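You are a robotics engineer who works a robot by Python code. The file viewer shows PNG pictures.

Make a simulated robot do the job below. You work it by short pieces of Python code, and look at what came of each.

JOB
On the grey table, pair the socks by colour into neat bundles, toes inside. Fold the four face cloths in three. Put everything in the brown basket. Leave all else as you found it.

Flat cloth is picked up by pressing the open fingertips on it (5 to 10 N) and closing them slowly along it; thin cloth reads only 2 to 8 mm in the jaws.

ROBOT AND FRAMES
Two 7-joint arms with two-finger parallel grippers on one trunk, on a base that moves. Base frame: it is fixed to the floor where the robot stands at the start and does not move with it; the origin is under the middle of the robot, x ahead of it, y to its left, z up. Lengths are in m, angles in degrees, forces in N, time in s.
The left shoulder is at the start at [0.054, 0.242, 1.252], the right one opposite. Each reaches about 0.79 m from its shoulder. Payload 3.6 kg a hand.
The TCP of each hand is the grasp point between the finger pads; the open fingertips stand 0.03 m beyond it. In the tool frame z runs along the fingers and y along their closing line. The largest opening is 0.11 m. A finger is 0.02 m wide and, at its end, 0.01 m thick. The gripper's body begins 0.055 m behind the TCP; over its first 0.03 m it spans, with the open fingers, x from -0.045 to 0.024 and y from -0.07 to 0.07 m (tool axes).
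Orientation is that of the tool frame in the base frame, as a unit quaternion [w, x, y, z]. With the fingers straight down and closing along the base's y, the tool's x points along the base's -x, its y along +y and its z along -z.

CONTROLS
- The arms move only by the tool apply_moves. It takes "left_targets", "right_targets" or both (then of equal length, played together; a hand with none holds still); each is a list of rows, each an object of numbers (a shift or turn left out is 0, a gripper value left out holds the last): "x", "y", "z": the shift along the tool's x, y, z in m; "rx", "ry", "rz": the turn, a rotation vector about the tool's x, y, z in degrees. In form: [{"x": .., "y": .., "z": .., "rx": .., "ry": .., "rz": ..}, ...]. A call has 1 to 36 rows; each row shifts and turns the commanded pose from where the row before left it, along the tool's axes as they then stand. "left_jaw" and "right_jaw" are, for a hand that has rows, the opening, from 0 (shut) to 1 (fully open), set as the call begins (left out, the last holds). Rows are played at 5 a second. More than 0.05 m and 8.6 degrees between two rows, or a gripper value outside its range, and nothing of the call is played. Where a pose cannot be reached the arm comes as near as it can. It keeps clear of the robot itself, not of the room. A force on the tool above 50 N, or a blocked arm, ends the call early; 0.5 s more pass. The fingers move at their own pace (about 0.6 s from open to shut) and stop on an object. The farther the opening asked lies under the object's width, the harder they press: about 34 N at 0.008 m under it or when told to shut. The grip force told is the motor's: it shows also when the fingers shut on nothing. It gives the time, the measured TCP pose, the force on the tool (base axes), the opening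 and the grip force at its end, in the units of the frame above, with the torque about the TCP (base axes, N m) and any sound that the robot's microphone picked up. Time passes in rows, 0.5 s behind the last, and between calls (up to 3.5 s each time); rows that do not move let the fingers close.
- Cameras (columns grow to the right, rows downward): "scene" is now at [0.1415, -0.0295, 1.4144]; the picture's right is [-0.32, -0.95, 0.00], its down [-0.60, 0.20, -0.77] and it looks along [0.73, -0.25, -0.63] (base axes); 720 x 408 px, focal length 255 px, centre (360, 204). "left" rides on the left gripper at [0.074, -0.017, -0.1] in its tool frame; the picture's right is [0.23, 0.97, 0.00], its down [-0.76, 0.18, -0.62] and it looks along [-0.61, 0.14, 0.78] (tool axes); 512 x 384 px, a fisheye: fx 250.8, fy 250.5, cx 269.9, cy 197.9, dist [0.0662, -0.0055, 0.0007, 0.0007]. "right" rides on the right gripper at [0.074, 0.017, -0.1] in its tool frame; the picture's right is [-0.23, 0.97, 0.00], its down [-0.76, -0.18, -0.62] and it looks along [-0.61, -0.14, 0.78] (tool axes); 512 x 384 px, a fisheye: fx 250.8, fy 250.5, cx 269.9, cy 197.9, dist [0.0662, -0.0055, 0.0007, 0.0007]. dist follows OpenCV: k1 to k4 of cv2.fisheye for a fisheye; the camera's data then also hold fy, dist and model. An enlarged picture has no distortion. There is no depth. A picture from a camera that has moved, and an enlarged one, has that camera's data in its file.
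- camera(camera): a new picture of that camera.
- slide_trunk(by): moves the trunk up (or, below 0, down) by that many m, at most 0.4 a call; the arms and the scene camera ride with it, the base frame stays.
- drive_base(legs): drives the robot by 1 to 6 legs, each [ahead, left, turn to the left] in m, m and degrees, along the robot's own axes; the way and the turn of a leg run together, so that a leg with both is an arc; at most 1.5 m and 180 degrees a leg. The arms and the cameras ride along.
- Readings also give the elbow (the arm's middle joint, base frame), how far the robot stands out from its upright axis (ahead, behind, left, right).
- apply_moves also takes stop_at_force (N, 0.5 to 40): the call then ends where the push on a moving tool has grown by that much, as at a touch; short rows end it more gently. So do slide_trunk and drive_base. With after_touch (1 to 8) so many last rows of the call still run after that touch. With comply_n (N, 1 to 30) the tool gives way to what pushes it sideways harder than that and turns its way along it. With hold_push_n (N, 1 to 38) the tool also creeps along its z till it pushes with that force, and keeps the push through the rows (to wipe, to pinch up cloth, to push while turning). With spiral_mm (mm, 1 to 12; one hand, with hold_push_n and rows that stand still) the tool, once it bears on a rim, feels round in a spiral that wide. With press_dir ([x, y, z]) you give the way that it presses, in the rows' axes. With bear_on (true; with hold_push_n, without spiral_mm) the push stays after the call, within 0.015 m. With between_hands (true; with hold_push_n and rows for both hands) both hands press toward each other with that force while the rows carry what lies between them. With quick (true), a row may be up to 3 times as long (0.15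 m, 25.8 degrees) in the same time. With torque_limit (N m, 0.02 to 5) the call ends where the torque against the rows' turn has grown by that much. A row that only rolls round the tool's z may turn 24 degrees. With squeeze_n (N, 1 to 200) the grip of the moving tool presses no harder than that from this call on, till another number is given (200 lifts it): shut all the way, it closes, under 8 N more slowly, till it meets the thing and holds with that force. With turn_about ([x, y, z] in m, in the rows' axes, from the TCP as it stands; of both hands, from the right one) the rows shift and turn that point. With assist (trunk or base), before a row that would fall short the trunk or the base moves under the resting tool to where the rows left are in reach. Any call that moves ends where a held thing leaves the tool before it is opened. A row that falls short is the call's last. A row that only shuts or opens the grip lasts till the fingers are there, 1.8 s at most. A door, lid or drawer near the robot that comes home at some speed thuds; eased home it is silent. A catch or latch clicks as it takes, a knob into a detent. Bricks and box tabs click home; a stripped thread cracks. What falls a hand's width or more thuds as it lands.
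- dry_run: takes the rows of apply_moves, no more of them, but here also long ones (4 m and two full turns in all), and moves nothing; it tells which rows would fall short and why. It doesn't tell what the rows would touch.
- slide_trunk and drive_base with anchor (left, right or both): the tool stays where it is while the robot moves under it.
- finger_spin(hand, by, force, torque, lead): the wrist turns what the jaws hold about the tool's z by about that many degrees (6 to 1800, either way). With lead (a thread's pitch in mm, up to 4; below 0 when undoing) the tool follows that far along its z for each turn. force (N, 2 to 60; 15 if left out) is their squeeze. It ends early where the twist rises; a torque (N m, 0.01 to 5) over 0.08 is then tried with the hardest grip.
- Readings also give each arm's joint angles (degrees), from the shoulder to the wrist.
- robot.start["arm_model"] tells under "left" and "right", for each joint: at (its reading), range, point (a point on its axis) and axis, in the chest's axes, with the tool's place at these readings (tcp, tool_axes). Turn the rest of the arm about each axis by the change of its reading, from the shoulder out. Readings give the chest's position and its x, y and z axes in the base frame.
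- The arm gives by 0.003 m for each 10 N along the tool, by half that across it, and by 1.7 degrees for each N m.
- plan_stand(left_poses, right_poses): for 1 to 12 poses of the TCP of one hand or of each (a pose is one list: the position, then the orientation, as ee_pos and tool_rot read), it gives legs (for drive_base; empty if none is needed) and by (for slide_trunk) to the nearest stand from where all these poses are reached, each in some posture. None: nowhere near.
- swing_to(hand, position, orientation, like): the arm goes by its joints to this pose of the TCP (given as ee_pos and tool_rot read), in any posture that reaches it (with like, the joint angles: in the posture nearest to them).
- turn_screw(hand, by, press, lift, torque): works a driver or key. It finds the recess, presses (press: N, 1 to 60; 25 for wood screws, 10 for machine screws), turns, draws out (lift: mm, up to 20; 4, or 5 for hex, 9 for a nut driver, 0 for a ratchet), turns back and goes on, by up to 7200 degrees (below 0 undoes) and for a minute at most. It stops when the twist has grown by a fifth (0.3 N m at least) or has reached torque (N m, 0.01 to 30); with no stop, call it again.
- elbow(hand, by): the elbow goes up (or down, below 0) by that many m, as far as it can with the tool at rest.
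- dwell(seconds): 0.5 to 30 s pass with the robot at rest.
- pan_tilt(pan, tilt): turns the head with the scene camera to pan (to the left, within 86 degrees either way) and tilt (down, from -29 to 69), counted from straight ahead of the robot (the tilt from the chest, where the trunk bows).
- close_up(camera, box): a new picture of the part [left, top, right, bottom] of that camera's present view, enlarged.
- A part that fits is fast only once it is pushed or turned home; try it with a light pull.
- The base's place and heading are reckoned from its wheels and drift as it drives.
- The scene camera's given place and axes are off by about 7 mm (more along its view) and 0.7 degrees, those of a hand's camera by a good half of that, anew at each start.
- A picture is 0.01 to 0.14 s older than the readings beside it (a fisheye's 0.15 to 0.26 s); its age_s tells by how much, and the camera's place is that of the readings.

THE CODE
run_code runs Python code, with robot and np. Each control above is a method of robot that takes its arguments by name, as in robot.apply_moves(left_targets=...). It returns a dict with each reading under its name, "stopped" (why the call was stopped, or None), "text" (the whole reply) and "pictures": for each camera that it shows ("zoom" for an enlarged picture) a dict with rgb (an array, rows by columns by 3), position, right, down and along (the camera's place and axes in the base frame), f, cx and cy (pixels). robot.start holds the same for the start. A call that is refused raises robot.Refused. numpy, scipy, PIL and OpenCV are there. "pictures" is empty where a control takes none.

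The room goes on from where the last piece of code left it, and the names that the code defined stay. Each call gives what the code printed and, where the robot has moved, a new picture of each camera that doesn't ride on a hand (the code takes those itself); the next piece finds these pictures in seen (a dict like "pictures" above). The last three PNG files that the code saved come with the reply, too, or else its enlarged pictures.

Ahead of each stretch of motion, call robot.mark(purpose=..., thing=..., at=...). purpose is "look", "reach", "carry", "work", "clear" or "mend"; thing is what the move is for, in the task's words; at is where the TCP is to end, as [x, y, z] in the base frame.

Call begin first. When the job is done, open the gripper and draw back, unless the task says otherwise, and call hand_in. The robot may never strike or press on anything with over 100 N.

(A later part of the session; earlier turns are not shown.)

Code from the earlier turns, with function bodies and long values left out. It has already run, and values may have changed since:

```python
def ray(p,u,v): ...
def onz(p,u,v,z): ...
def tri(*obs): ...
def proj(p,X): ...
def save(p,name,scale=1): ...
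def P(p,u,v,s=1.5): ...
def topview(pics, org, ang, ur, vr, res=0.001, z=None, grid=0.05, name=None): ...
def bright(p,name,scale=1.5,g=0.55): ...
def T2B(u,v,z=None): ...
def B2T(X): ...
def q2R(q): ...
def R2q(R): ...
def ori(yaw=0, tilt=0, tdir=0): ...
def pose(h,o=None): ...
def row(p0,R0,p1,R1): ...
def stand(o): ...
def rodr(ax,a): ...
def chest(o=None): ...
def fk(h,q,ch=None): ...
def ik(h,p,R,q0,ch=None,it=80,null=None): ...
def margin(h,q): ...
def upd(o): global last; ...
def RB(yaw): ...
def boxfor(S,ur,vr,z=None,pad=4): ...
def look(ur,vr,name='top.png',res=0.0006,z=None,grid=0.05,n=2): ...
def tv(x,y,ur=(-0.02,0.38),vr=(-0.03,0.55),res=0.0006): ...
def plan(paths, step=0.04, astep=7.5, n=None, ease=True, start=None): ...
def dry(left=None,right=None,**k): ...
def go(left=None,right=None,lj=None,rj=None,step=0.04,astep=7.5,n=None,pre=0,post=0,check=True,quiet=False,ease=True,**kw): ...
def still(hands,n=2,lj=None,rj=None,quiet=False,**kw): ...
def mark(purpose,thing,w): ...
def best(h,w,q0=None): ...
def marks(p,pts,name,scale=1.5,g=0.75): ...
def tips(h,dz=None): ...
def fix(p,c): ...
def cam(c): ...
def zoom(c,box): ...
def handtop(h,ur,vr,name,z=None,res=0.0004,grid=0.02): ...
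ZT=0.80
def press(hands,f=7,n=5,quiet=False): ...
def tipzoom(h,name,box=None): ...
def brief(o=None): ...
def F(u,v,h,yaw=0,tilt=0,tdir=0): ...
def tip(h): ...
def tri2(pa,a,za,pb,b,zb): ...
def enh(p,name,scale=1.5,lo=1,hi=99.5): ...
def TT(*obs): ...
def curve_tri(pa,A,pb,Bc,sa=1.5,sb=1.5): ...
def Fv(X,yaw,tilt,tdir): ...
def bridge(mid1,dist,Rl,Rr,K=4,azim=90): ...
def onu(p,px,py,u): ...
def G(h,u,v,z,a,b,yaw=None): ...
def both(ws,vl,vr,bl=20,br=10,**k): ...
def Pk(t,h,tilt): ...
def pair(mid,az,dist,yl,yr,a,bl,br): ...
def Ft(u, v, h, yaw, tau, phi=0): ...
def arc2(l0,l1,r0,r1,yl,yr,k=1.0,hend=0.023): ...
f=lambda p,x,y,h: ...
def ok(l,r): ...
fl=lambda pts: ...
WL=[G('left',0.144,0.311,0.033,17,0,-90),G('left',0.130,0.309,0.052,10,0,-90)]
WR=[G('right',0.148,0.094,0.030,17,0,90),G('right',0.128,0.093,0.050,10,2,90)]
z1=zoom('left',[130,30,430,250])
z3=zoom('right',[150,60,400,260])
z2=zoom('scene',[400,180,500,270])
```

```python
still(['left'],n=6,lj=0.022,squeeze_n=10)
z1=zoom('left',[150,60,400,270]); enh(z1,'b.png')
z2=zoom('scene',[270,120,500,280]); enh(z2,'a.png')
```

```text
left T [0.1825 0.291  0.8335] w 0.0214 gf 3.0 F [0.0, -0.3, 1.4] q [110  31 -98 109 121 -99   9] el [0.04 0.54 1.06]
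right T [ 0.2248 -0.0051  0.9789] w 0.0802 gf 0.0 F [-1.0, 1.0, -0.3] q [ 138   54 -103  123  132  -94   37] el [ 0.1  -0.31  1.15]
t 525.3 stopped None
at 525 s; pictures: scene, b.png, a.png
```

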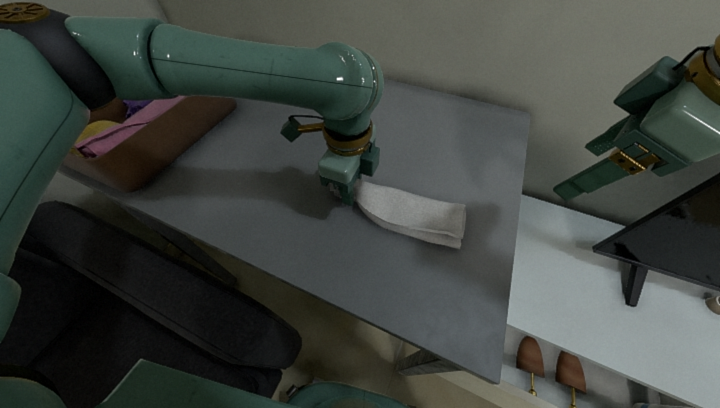

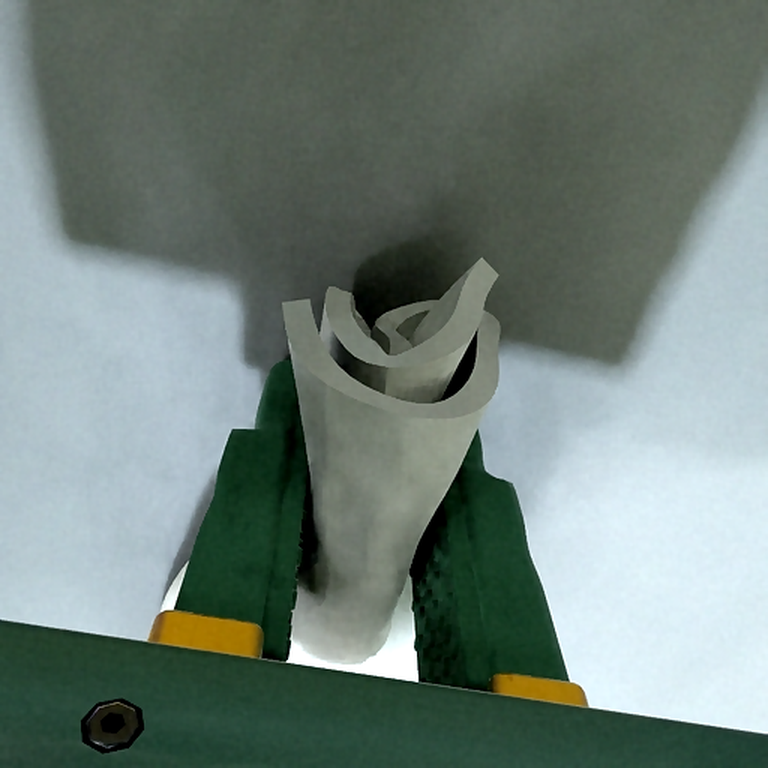

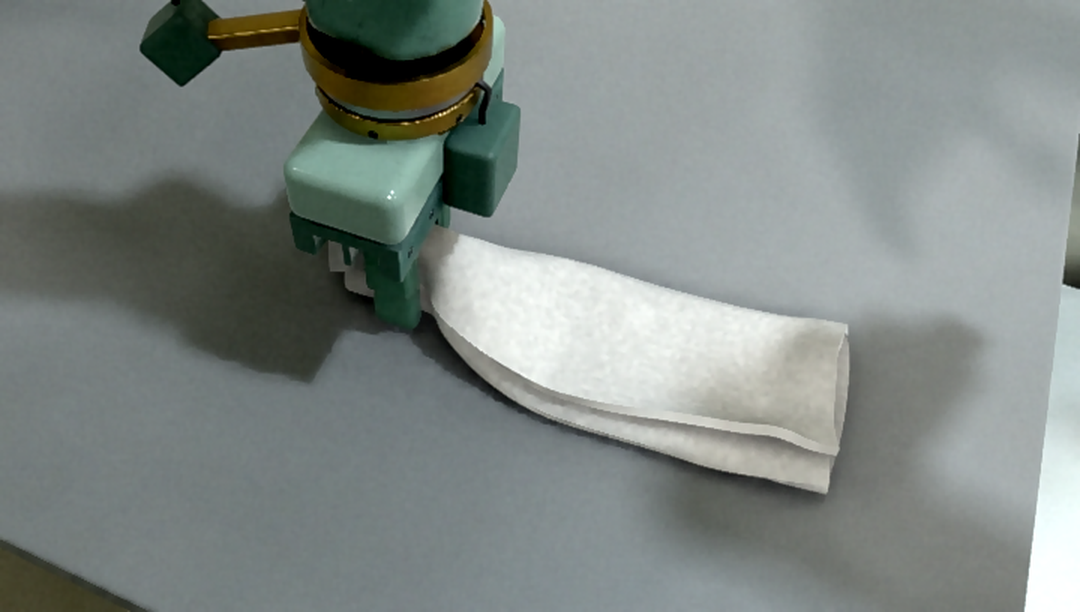

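```python
mark('carry','white face cloth',F(0.068,0.745,0.066,0,0,0))
W=[G('left',0.183,0.283,0.05,0,0,-89),G('left',0.186,0.25,0.15,6,0,-88),F(0.188,0.27,0.245,-80,16,0),F(0.19,0.46,0.295,-48,22,18),F(0.196,0.56,0.305,-28,22,27)]
o=go(left=W,step=0.035)
z2=zoom('scene',[10,0,330,220]); enh(z2,'a.png')
z1=zoom('left',[150,0,450,260]); enh(z1,'b.png')
```

```text
left T [0.1852 0.5556 1.1331] w 0.0207 gf 0.7 F [0.3, -0.7, 0.8] q [ 154   57 -105   95  142 -124   39] el [-0.12  0.63  1.18]
right T [ 0.2248 -0.005   0.979 ] w 0.0802 gf 0.1 F [-1.5, 0.8, -0.6] q [ 138   54 -103  123  132  -94   37] el [ 0.1  -0.31  1.15]
t 529.1 stopped None
at 530 s; pictures: scene, a.png, b.png
```

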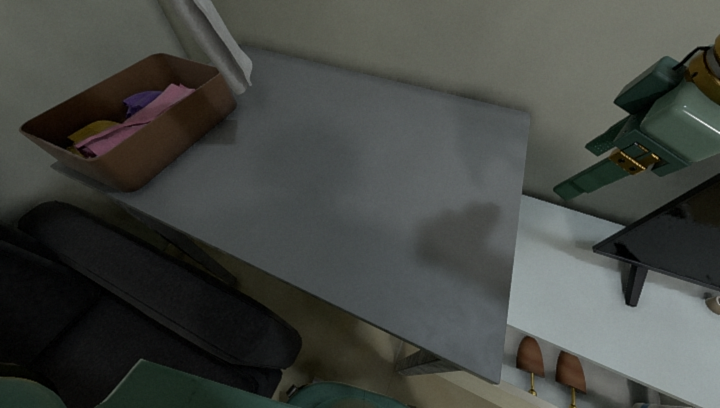

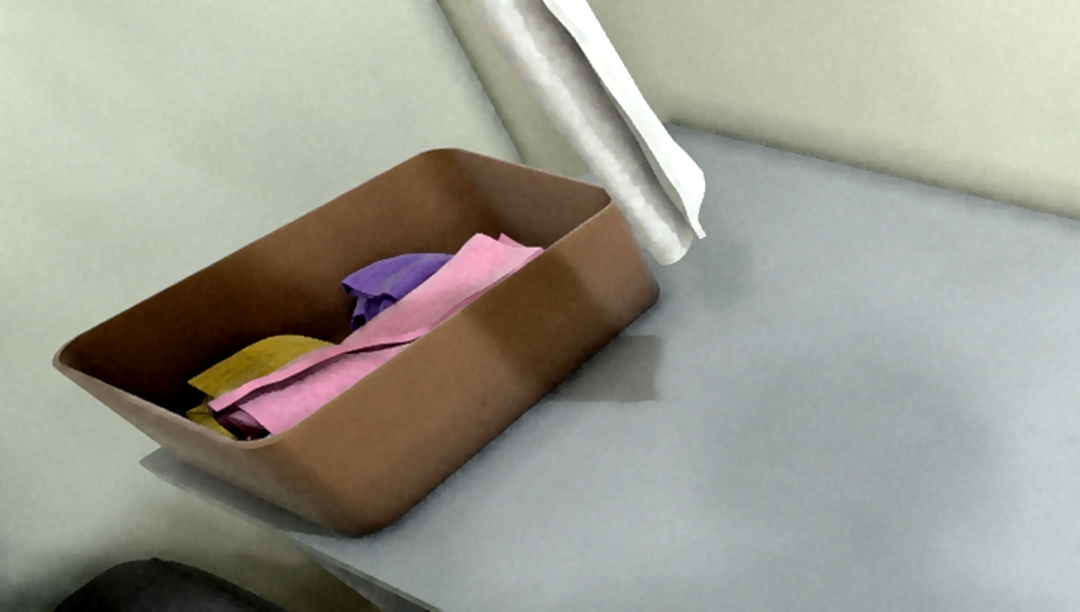

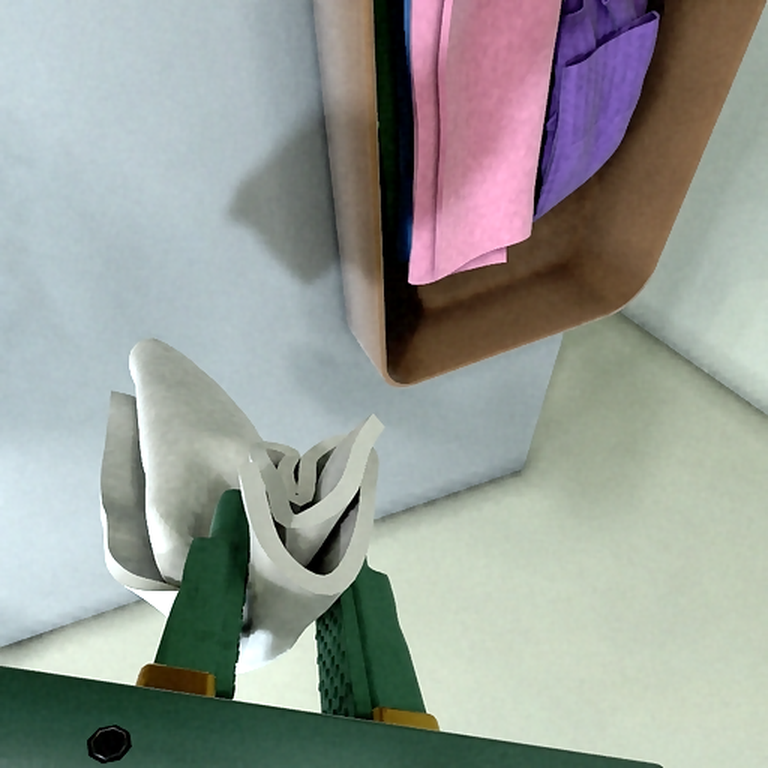

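```python
print('bottom',TT(P(z2,668,264),P(z1,146,340)),'flap',TT(P(z2,703,237),P(z1,112,392)))
still(['left'],n=2,lj=0.017)
zb=zoom('scene',[55,70,215,180]); enh(zb,'a.png')
zc=zoom('left',[270,0,450,150]); enh(zc,'b.png')
```

```text
bottom (array([0.2115, 0.5195, 0.1299]), [0.0028, 0.0028]) flap (array([0.2218, 0.4918, 0.149 ]), [0.0025, 0.0025])
left T [0.1844 0.5545 1.133 ] w 0.0163 gf 3.5 F [0.3, -0.5, 0.8] q [ 154   57 -105   95  142 -124   39] el [-0.12  0.63  1.18]
right T [ 0.2248 -0.005   0.979 ] w 0.0802 gf 0.0 F [-1.3, 0.6, -0.7] q [ 138   54 -103  123  132  -94   37] el [ 0.1  -0.31  1.15]
t 532.0 stopped None
at 532 s; pictures: scene, a.png, b.png
```

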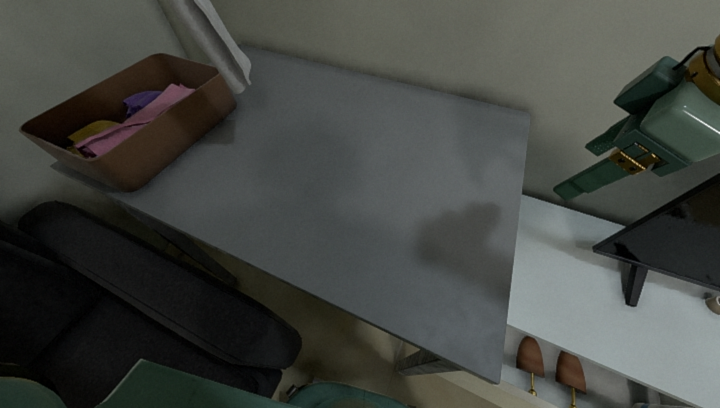

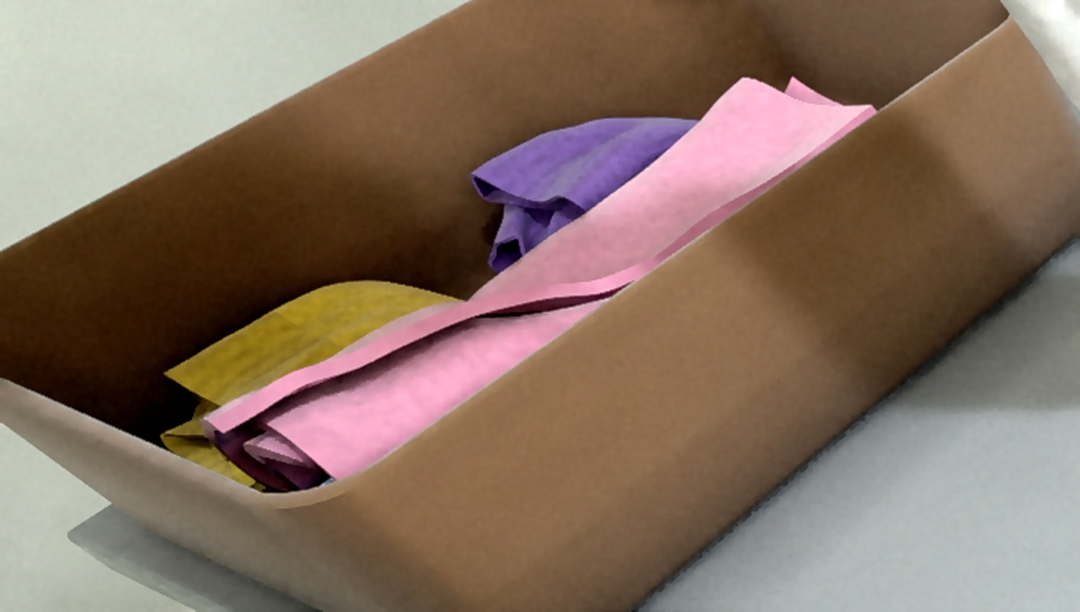

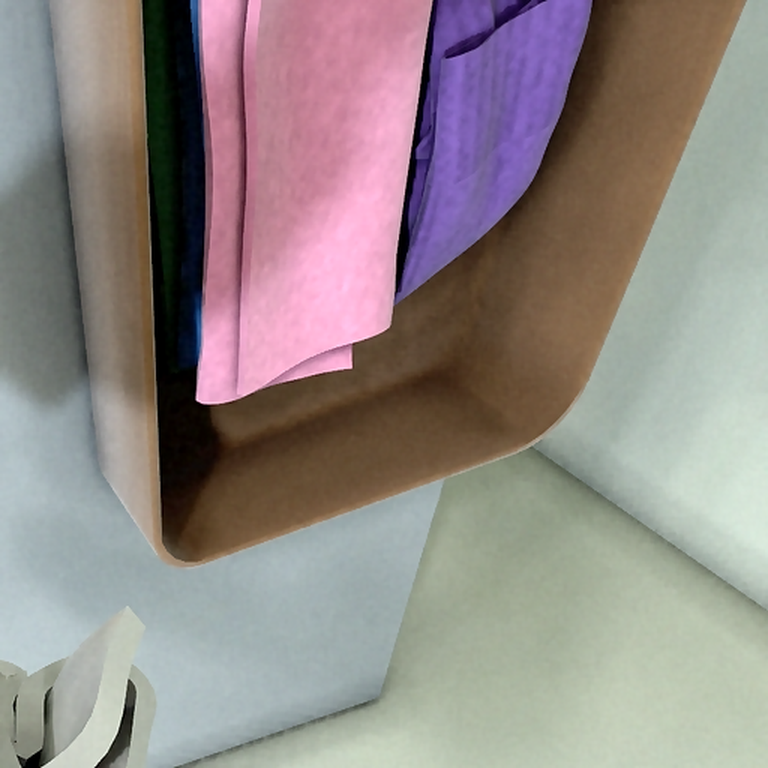

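```python
mark('carry','white face cloth',F(0.068,0.83,0.055,0,0,0))
W=[F(0.198,0.69,0.312,-10,23,36),F(0.205,0.79,0.305,0,24,44),F(0.212,0.826,0.29,3,24,46)]
print(ok(W+[F(0.238,0.828,0.235,3,24,44),F(0.226,0.828,0.2,2,21,42),F(0.183,0.828,0.155,0,14,40),F(0.127,0.829,0.108,0,6,40),F(0.086,0.83,0.07,0,0,0),F(0.068,0.83,0.052,0,0,0)],None))
o=go(left=W,step=0.03,post=2)
z2=zoom('scene',[0,0,240,190]); enh(z2,'a.png')
z1=zoom('left',[130,0,400,260]); enh(z1,'b.png')
_=handtop('left',(0.04,0.34),(0.66,0.94),'c.png',z=ZT+0.055)
```

```text
every row is in reach
left T [0.203  0.8178 1.1159] w 0.0163 gf 3.6 F [0.3, -0.7, 0.6] q [ 140   51  -99   35  119 -114   10] el [-0.07  0.61  1.16]
right T [ 0.2247 -0.0049  0.9791] w 0.0802 gf 0.1 F [-1.3, 0.7, -0.5] q [ 138   54 -103  123  132  -94   37] el [ 0.1  -0.31  1.15]
t 534.6 stopped None
at 535 s; pictures: scene, a.png, b.png, c.png
```

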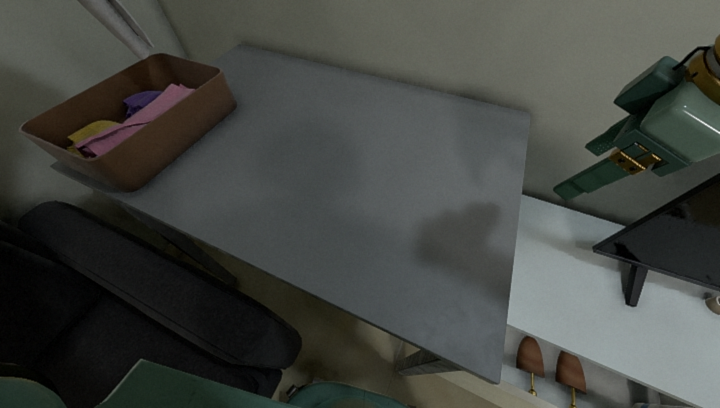

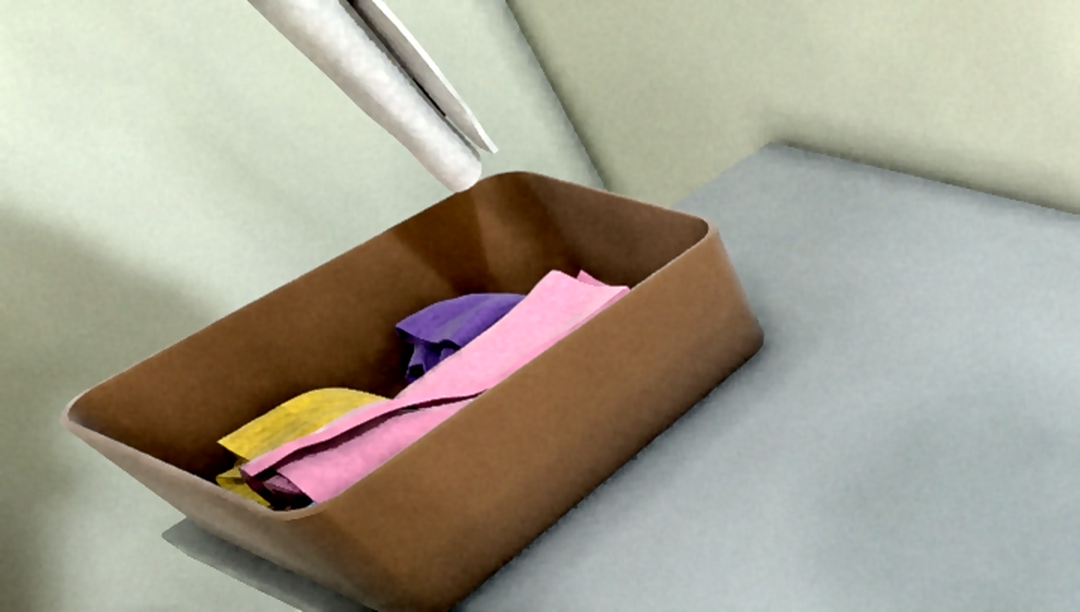

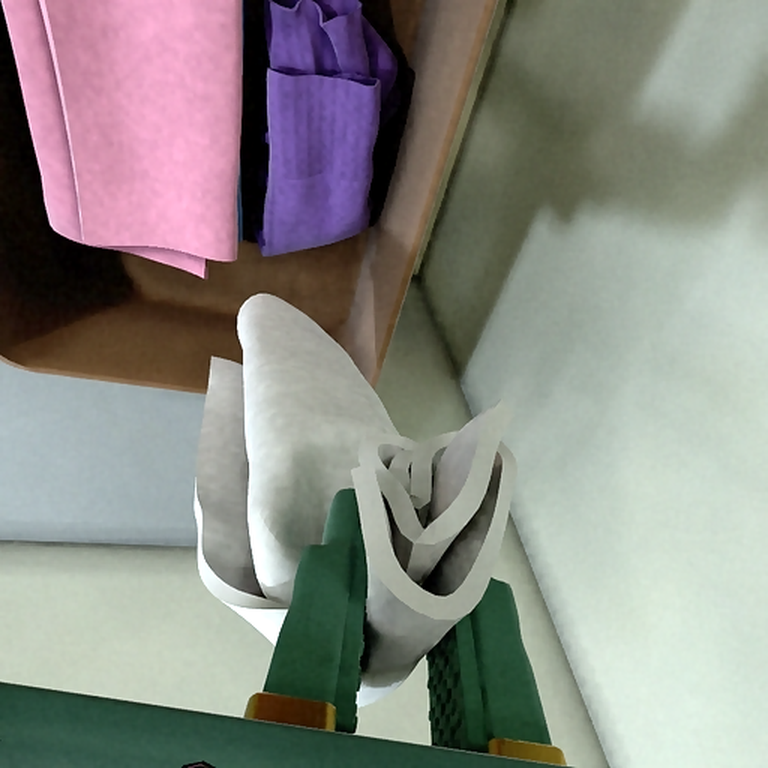

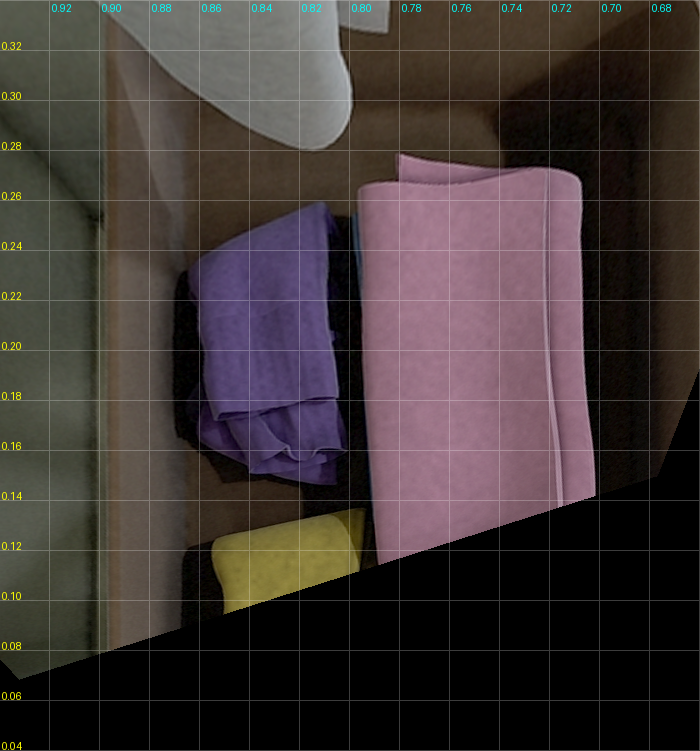

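```python
print('bottom',TT(P(z2,462,190),P(z1,255,295)),'flap',TT(P(z2,496,151),P(z1,211,357)))
o=go(left=[F(0.222,0.816,0.262,26,22,44)],step=0.02,astep=6,post=2)
z2=zoom('scene',[0,0,240,190]); enh(z2,'a.png')
z1=zoom('left',[130,0,400,260]); enh(z1,'b.png')
_=handtop('left',(0.10,0.36),(0.66,0.94),'c.png',z=ZT+0.09)
```

```text
bottom (array([0.2432, 0.8006, 0.1235]), [0.0009, 0.0009]) flap (array([0.2669, 0.7814, 0.1411]), [0.0007, 0.0007])
left T [0.2146 0.808  1.0906] w 0.0163 gf 3.2 F [0.7, -0.7, 0.2] q [ 139   51 -105   38  123 -111   35] el [-0.06  0.61  1.16]
right T [ 0.2247 -0.0049  0.979 ] w 0.0802 gf 0.0 F [-1.0, 0.6, 0.0] q [ 138   54 -103  123  132  -94   37] el [ 0.1  -0.31  1.15]
t 536.3 stopped None
at 536 s; pictures: scene, a.png, b.png, c.png
```

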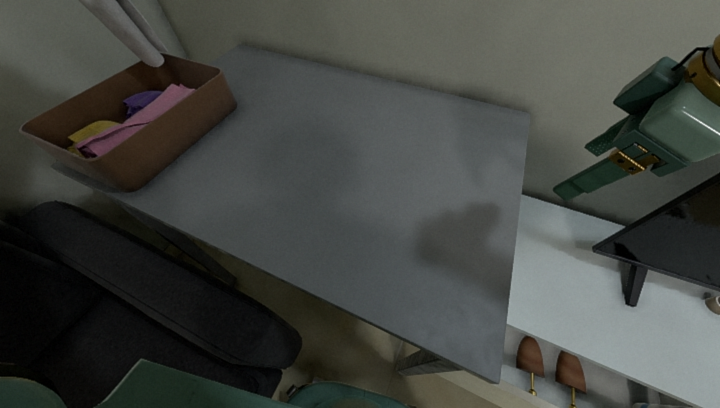

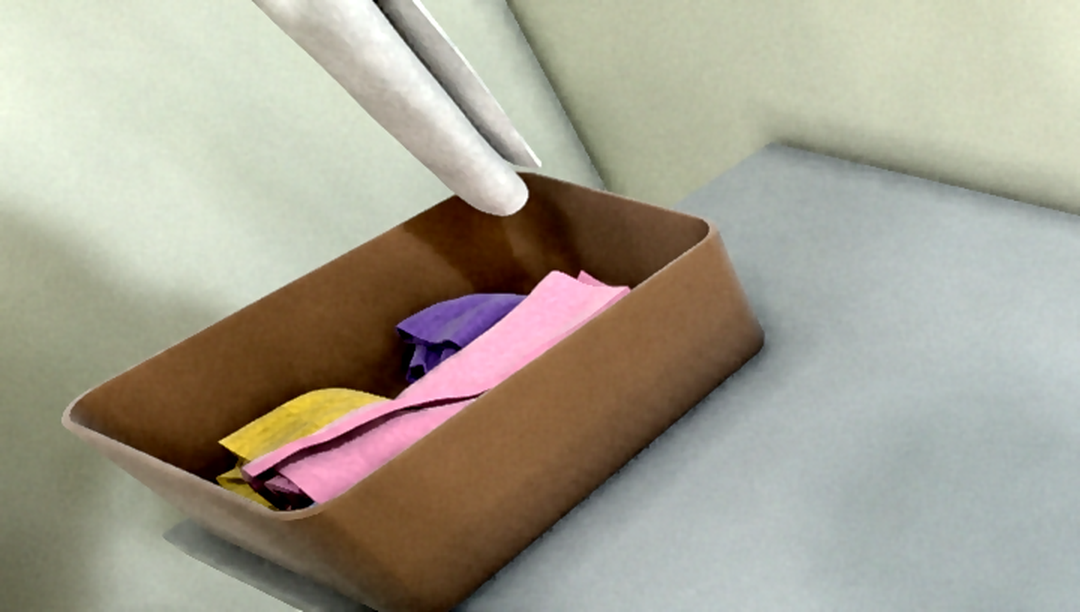

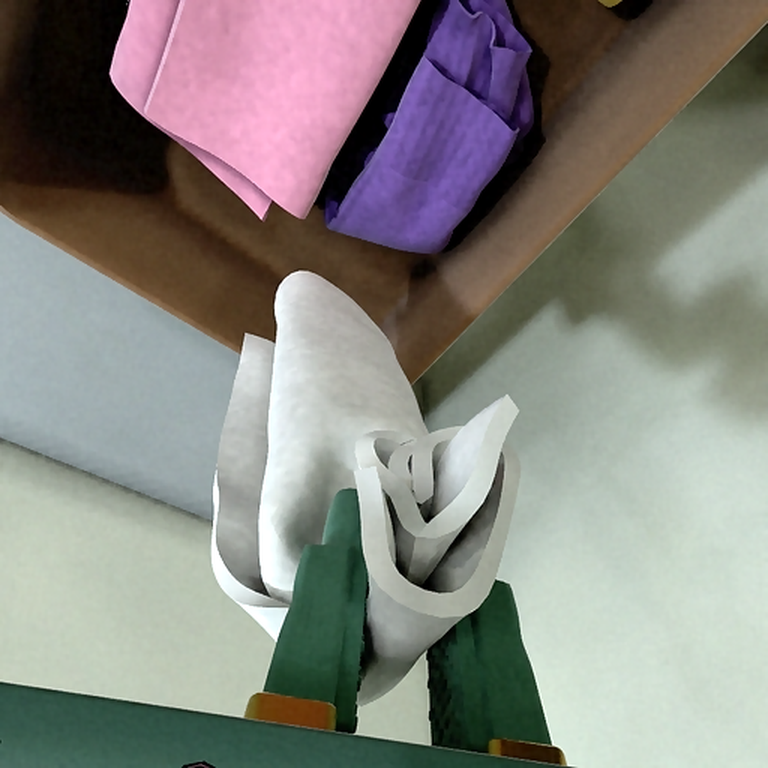

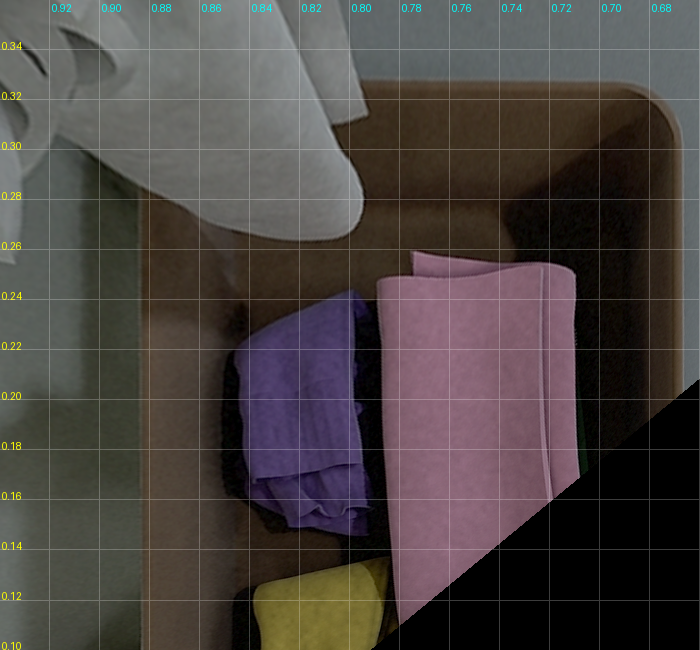

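```python
o=go(left=[F(0.226,0.810,0.228,25,20,42),F(0.216,0.812,0.196,21,17,40),F(0.178,0.818,0.155,13,12,36)],step=0.02)
z2=zoom('scene',[20,20,230,180]); enh(z2,'a.png')
z1=zoom('left',[130,0,400,260]); enh(z1,'b.png')
```

```text
left T [0.173  0.8143 0.9842] w 0.016 gf 3.4 F [0.6, -0.6, 0.3] q [ 129   63 -102   50  126 -110   24] el [-0.1   0.65  1.11]
right T [ 0.2247 -0.0051  0.979 ] w 0.0802 gf 0.1 F [-1.3, 0.8, 0.0] q [ 138   54 -103  123  132  -94   37] el [ 0.1  -0.31  1.15]
t 538.4 stopped None
at 539 s; pictures: scene, a.png, b.png
```

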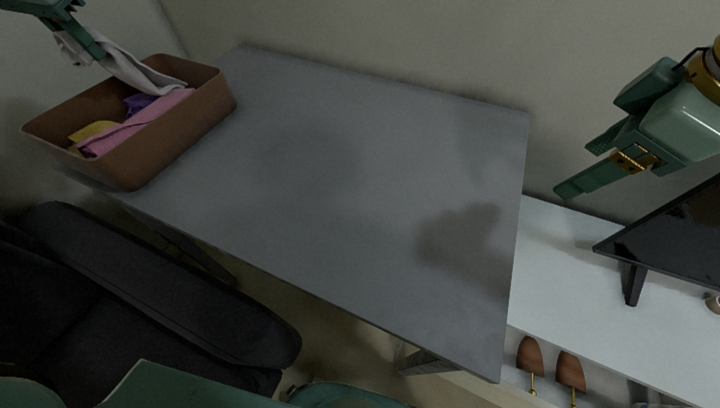

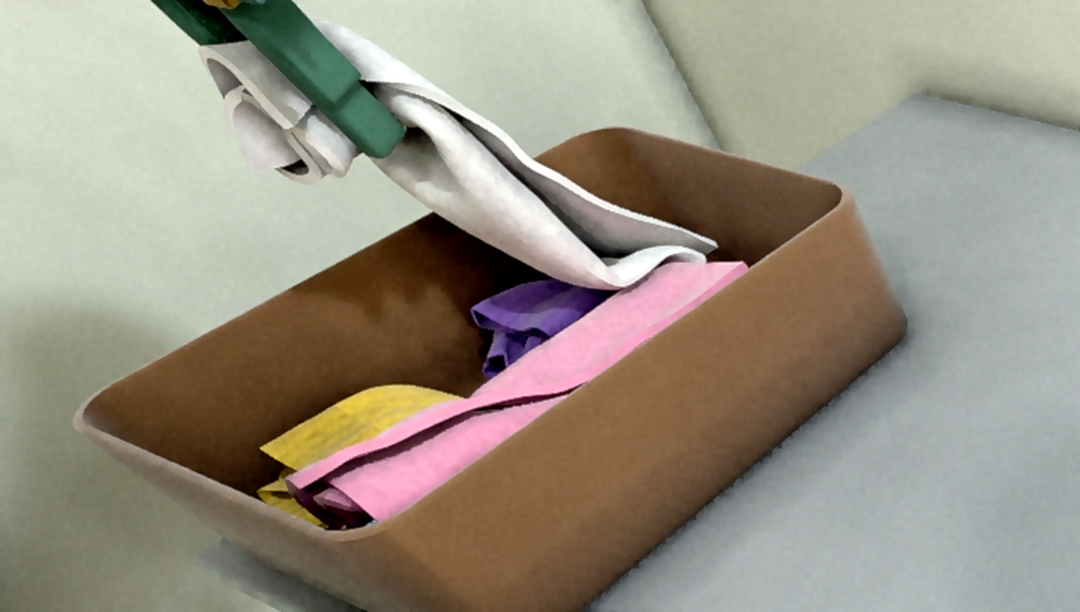

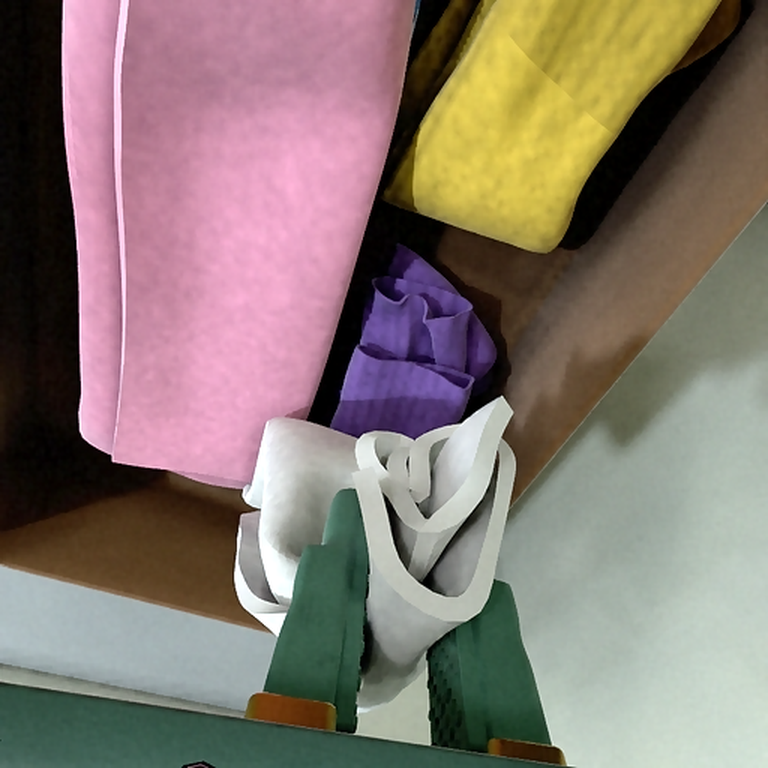

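```python
o=go(left=[F(0.128,0.823,0.113,6,5,36),F(0.088,0.827,0.077,2,0,0),F(0.070,0.828,0.058,0,0,0)],step=0.02,post=1)
z2=zoom('scene',[10,30,230,190]); enh(z2,'a.png')
z1=zoom('left',[100,0,440,290]); enh(z1,'b.png')
```

```text
left T [0.0701 0.8271 0.8877] w 0.016 gf 2.9 F [0.3, -0.4, 0.4] q [ 120   78 -101   62  128 -113   10] el [-0.17  0.67  1.07]
right T [ 0.2248 -0.005   0.979 ] w 0.0802 gf 0.1 F [-0.9, 0.7, -0.4] q [ 138   54 -103  123  132  -94   37] el [ 0.1  -0.31  1.15]
t 540.8 stopped None
at 541 s; pictures: scene, a.png, b.png
```

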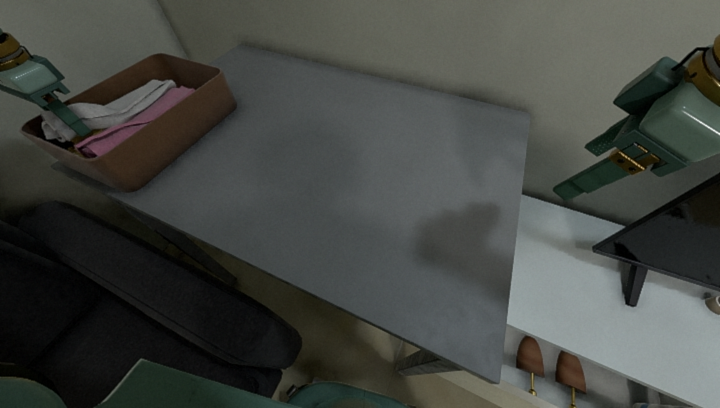

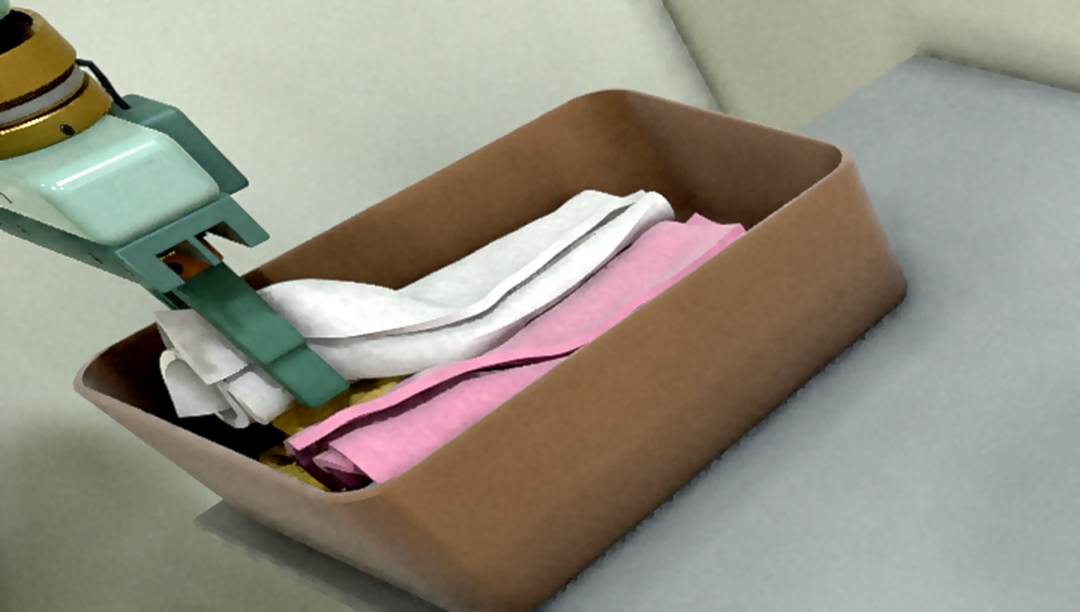

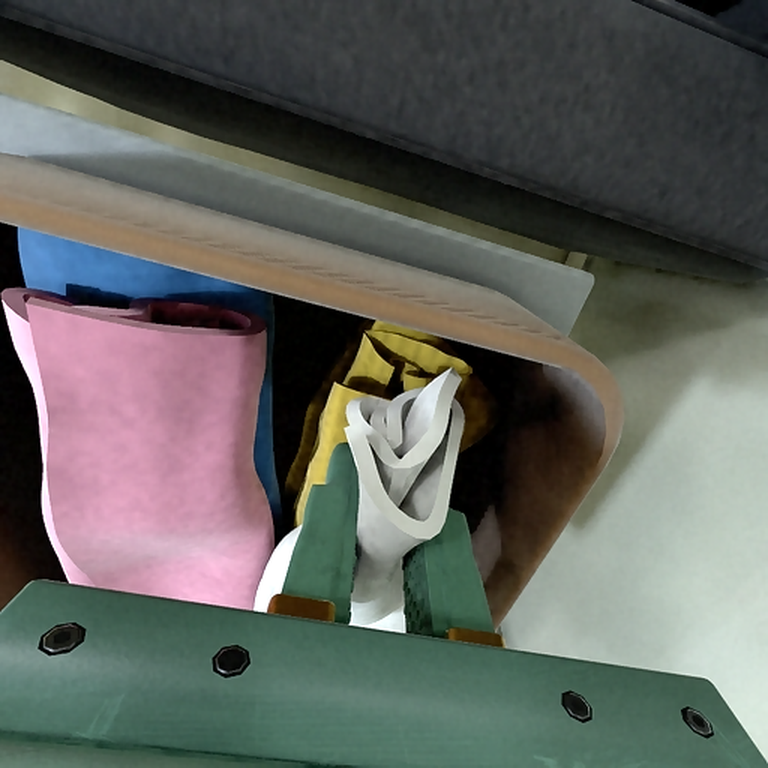

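```python
o=go(left=[F(0.066,0.826,0.053,0,0,0)],n=1,quiet=True)
mark('clear','white face cloth',F(0.11,0.81,0.16,0,0,0))
still(['left'],n=3,lj=0.066,squeeze_n=30)
o=go(left=[F(0.068,0.826,0.115,0,0,0),F(0.105,0.812,0.155,0,3,30)],step=0.03)
z1=zoom('left',[100,0,440,290]); enh(z1,'b.png')
z2=zoom('scene',[10,30,230,190]); enh(z2,'a.png')
_=handtop('left',(-0.02,0.34),(0.64,0.92),'c.png',z=ZT+0.062)
```

```text
left T [0.066  0.8267 0.8841] w 0.066 gf 0.1 F [0.4, -0.1, 0.4] q [ 120   79 -101   63  128 -112   10] el [-0.18  0.67  1.06]
right T [ 0.2247 -0.0049  0.979 ] w 0.0802 gf 0.2 F [-0.8, 0.9, -0.2] q [ 138   54 -103  123  132  -94   37] el [ 0.1  -0.31  1.15]
t 542.9 stopped None
left T [0.1038 0.811  0.9846] w 0.066 gf 0.0 F [0.2, -0.5, 0.3] q [ 133   71 -103   57  136 -128   20] el [-0.14  0.66  1.1 ]
right T [ 0.2247 -0.0048  0.9791] w 0.0802 gf 0.1 F [-0.9, 0.6, -0.4] q [ 138   54 -103  123  132  -94   37] el [ 0.1  -0.31  1.15]
t 544.5 stopped None
at 544 s; pictures: scene, b.png, a.png, c.png
```

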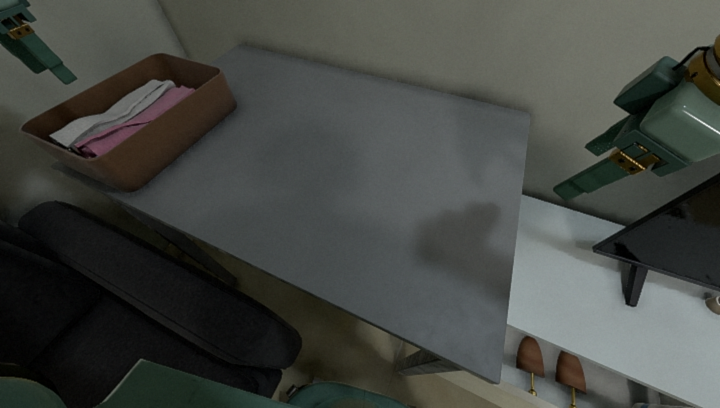

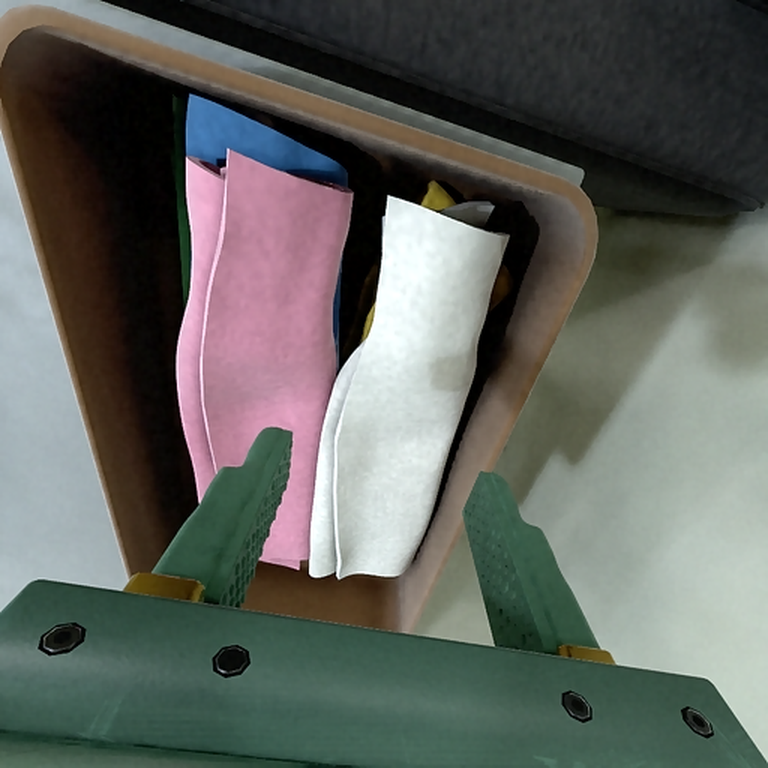

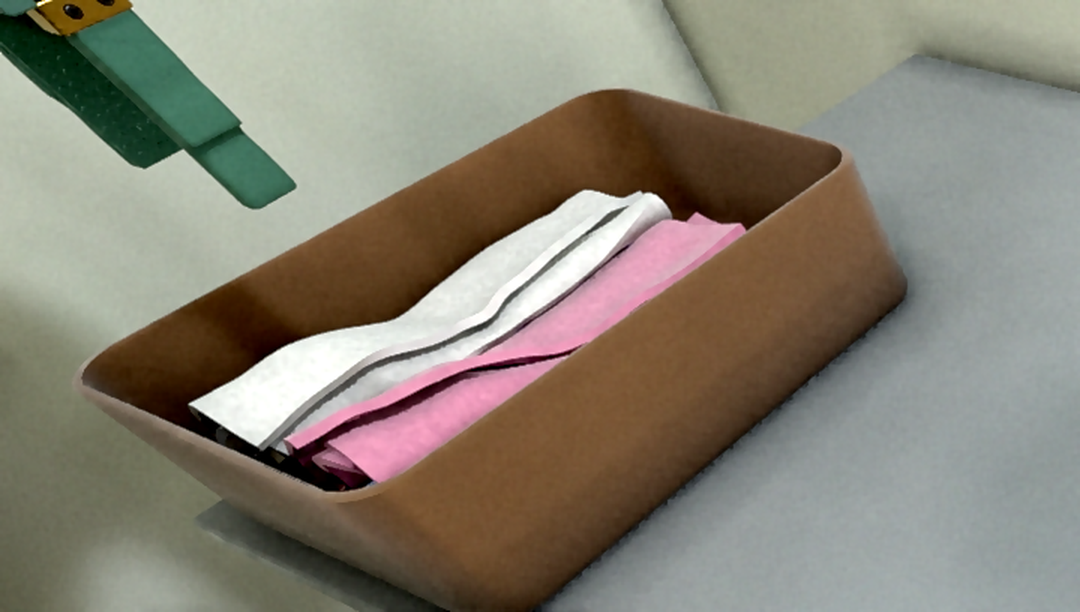

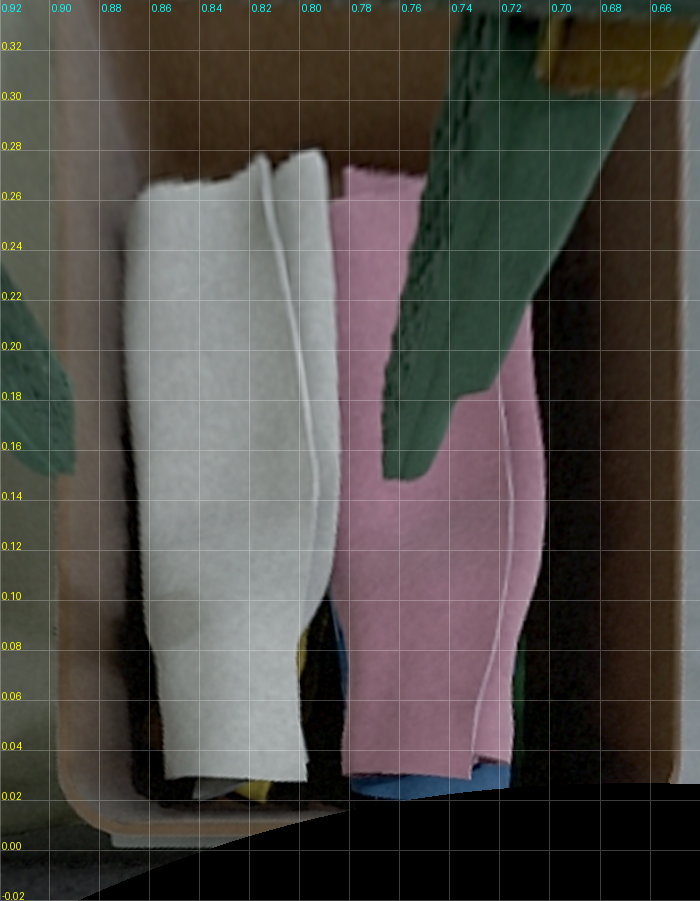

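```python
mark('work','white face cloth',F(0.06,0.829,0.045,0,0,0))
o=go(left=[F(0.075,0.825,0.125,0,0,0),F(0.060,0.829,0.09,0,0,0)],step=0.025,lj=0.012,quiet=True)
o=go(left=[F(0.060,0.829,0.035,0,0,0)],step=0.008,ease=False,stop_at_force=3)
z1=zoom('left',[160,50,400,250]); enh(z1,'b.png')
z4=zoom('scene',[25,90,135,175]); enh(z4,'a.png')
```

```text
left T [0.0602 0.8291 0.8657] w 0.0119 gf 0.0 F [0.0, -0.5, 3.2] q [ 118   80 -104   63  128 -108    7] el [-0.18  0.67  1.06]
right T [ 0.2246 -0.0053  0.979 ] w 0.0802 gf 0.0 F [-1.3, 1.0, -0.5] q [ 138   54 -103  123  132  -94   37] el [ 0.1  -0.31  1.15]
t 548.4 stopped None
at 549 s; pictures: scene, b.png, a.png
```

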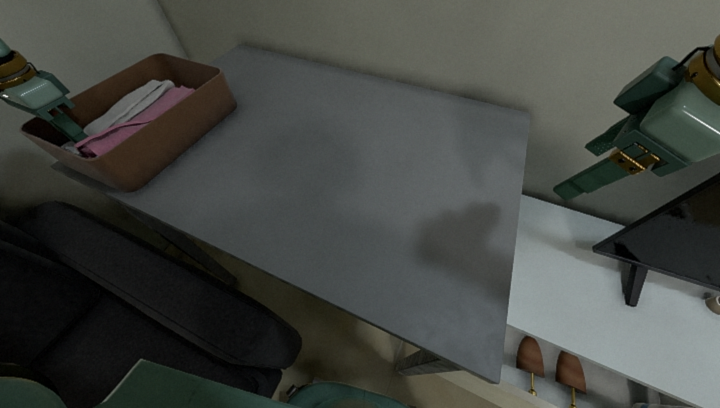

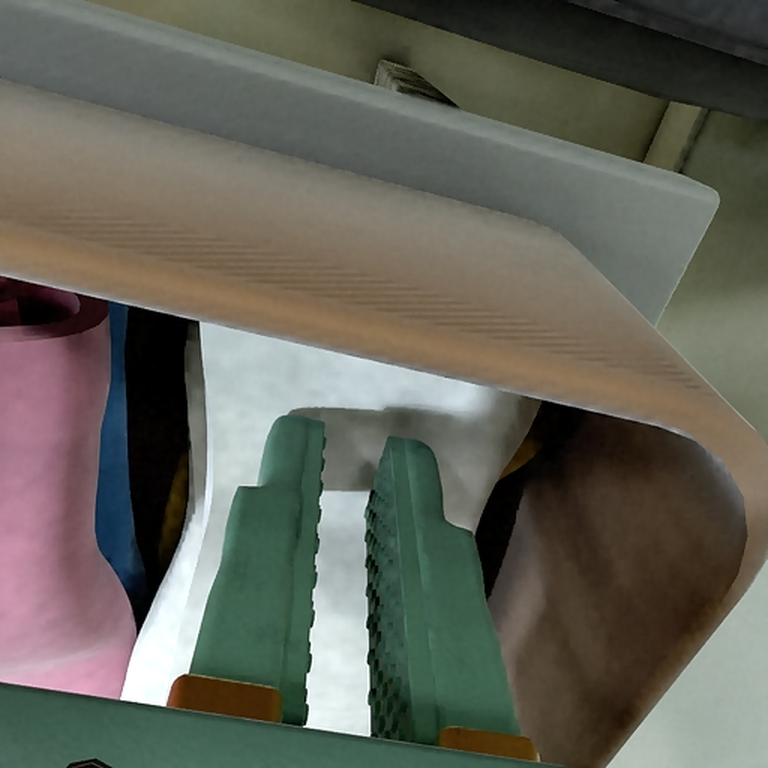

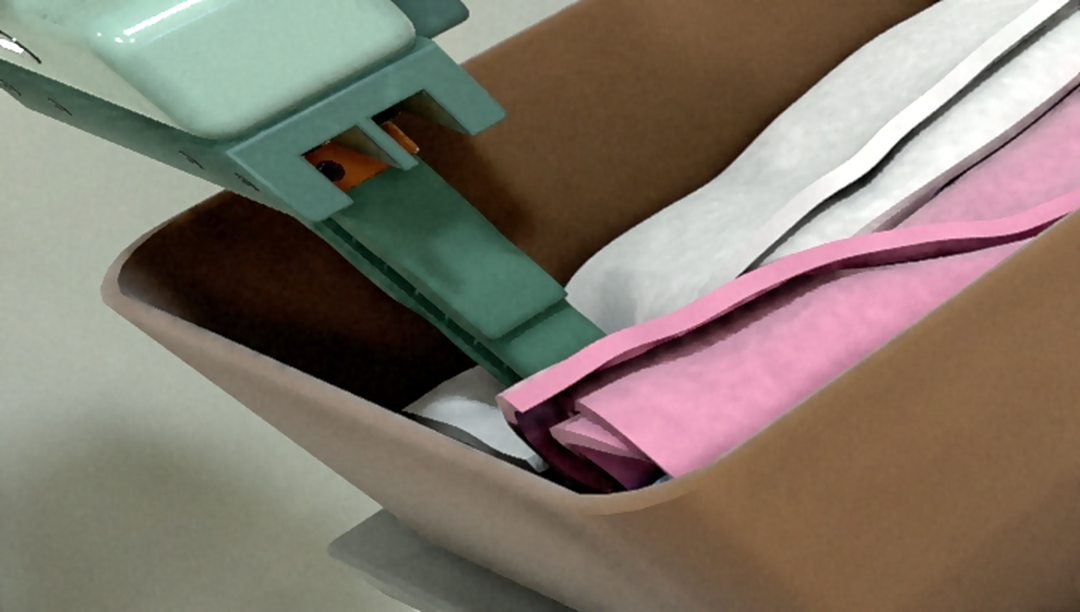

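```python
mark('clear','white face cloth',F(0.17,0.52,0.2,-25,8,0))
o=go(left=[F(0.061,0.828,0.11,0,0,0)],step=0.025,quiet=True)
o=go(left=[F(0.085,0.81,0.155,0,2,30),F(0.115,0.775,0.18,0,4,30)],step=0.03,lj=0.11)
z1=zoom('left',[130,0,430,270]); enh(z1,'b.png')
z2=zoom('scene',[10,30,230,190]); enh(z2,'a.png')
_=handtop('left',(-0.02,0.34),(0.64,0.92),'c.png',z=ZT+0.062)
```

```text
left T [0.1137 0.7731 1.0107] w 0.1102 gf 0.1 F [0.4, -0.6, 0.4] q [ 138   72 -103   67  140 -132   32] el [-0.15  0.66  1.11]
right T [ 0.2249 -0.0049  0.9789] w 0.0802 gf 0.1 F [-1.0, 0.5, -0.3] q [ 138   54 -103  123  132  -94   37] el [ 0.1  -0.31  1.15]
t 551.3 stopped None
at 551 s; pictures: scene, b.png, a.png, c.png
```

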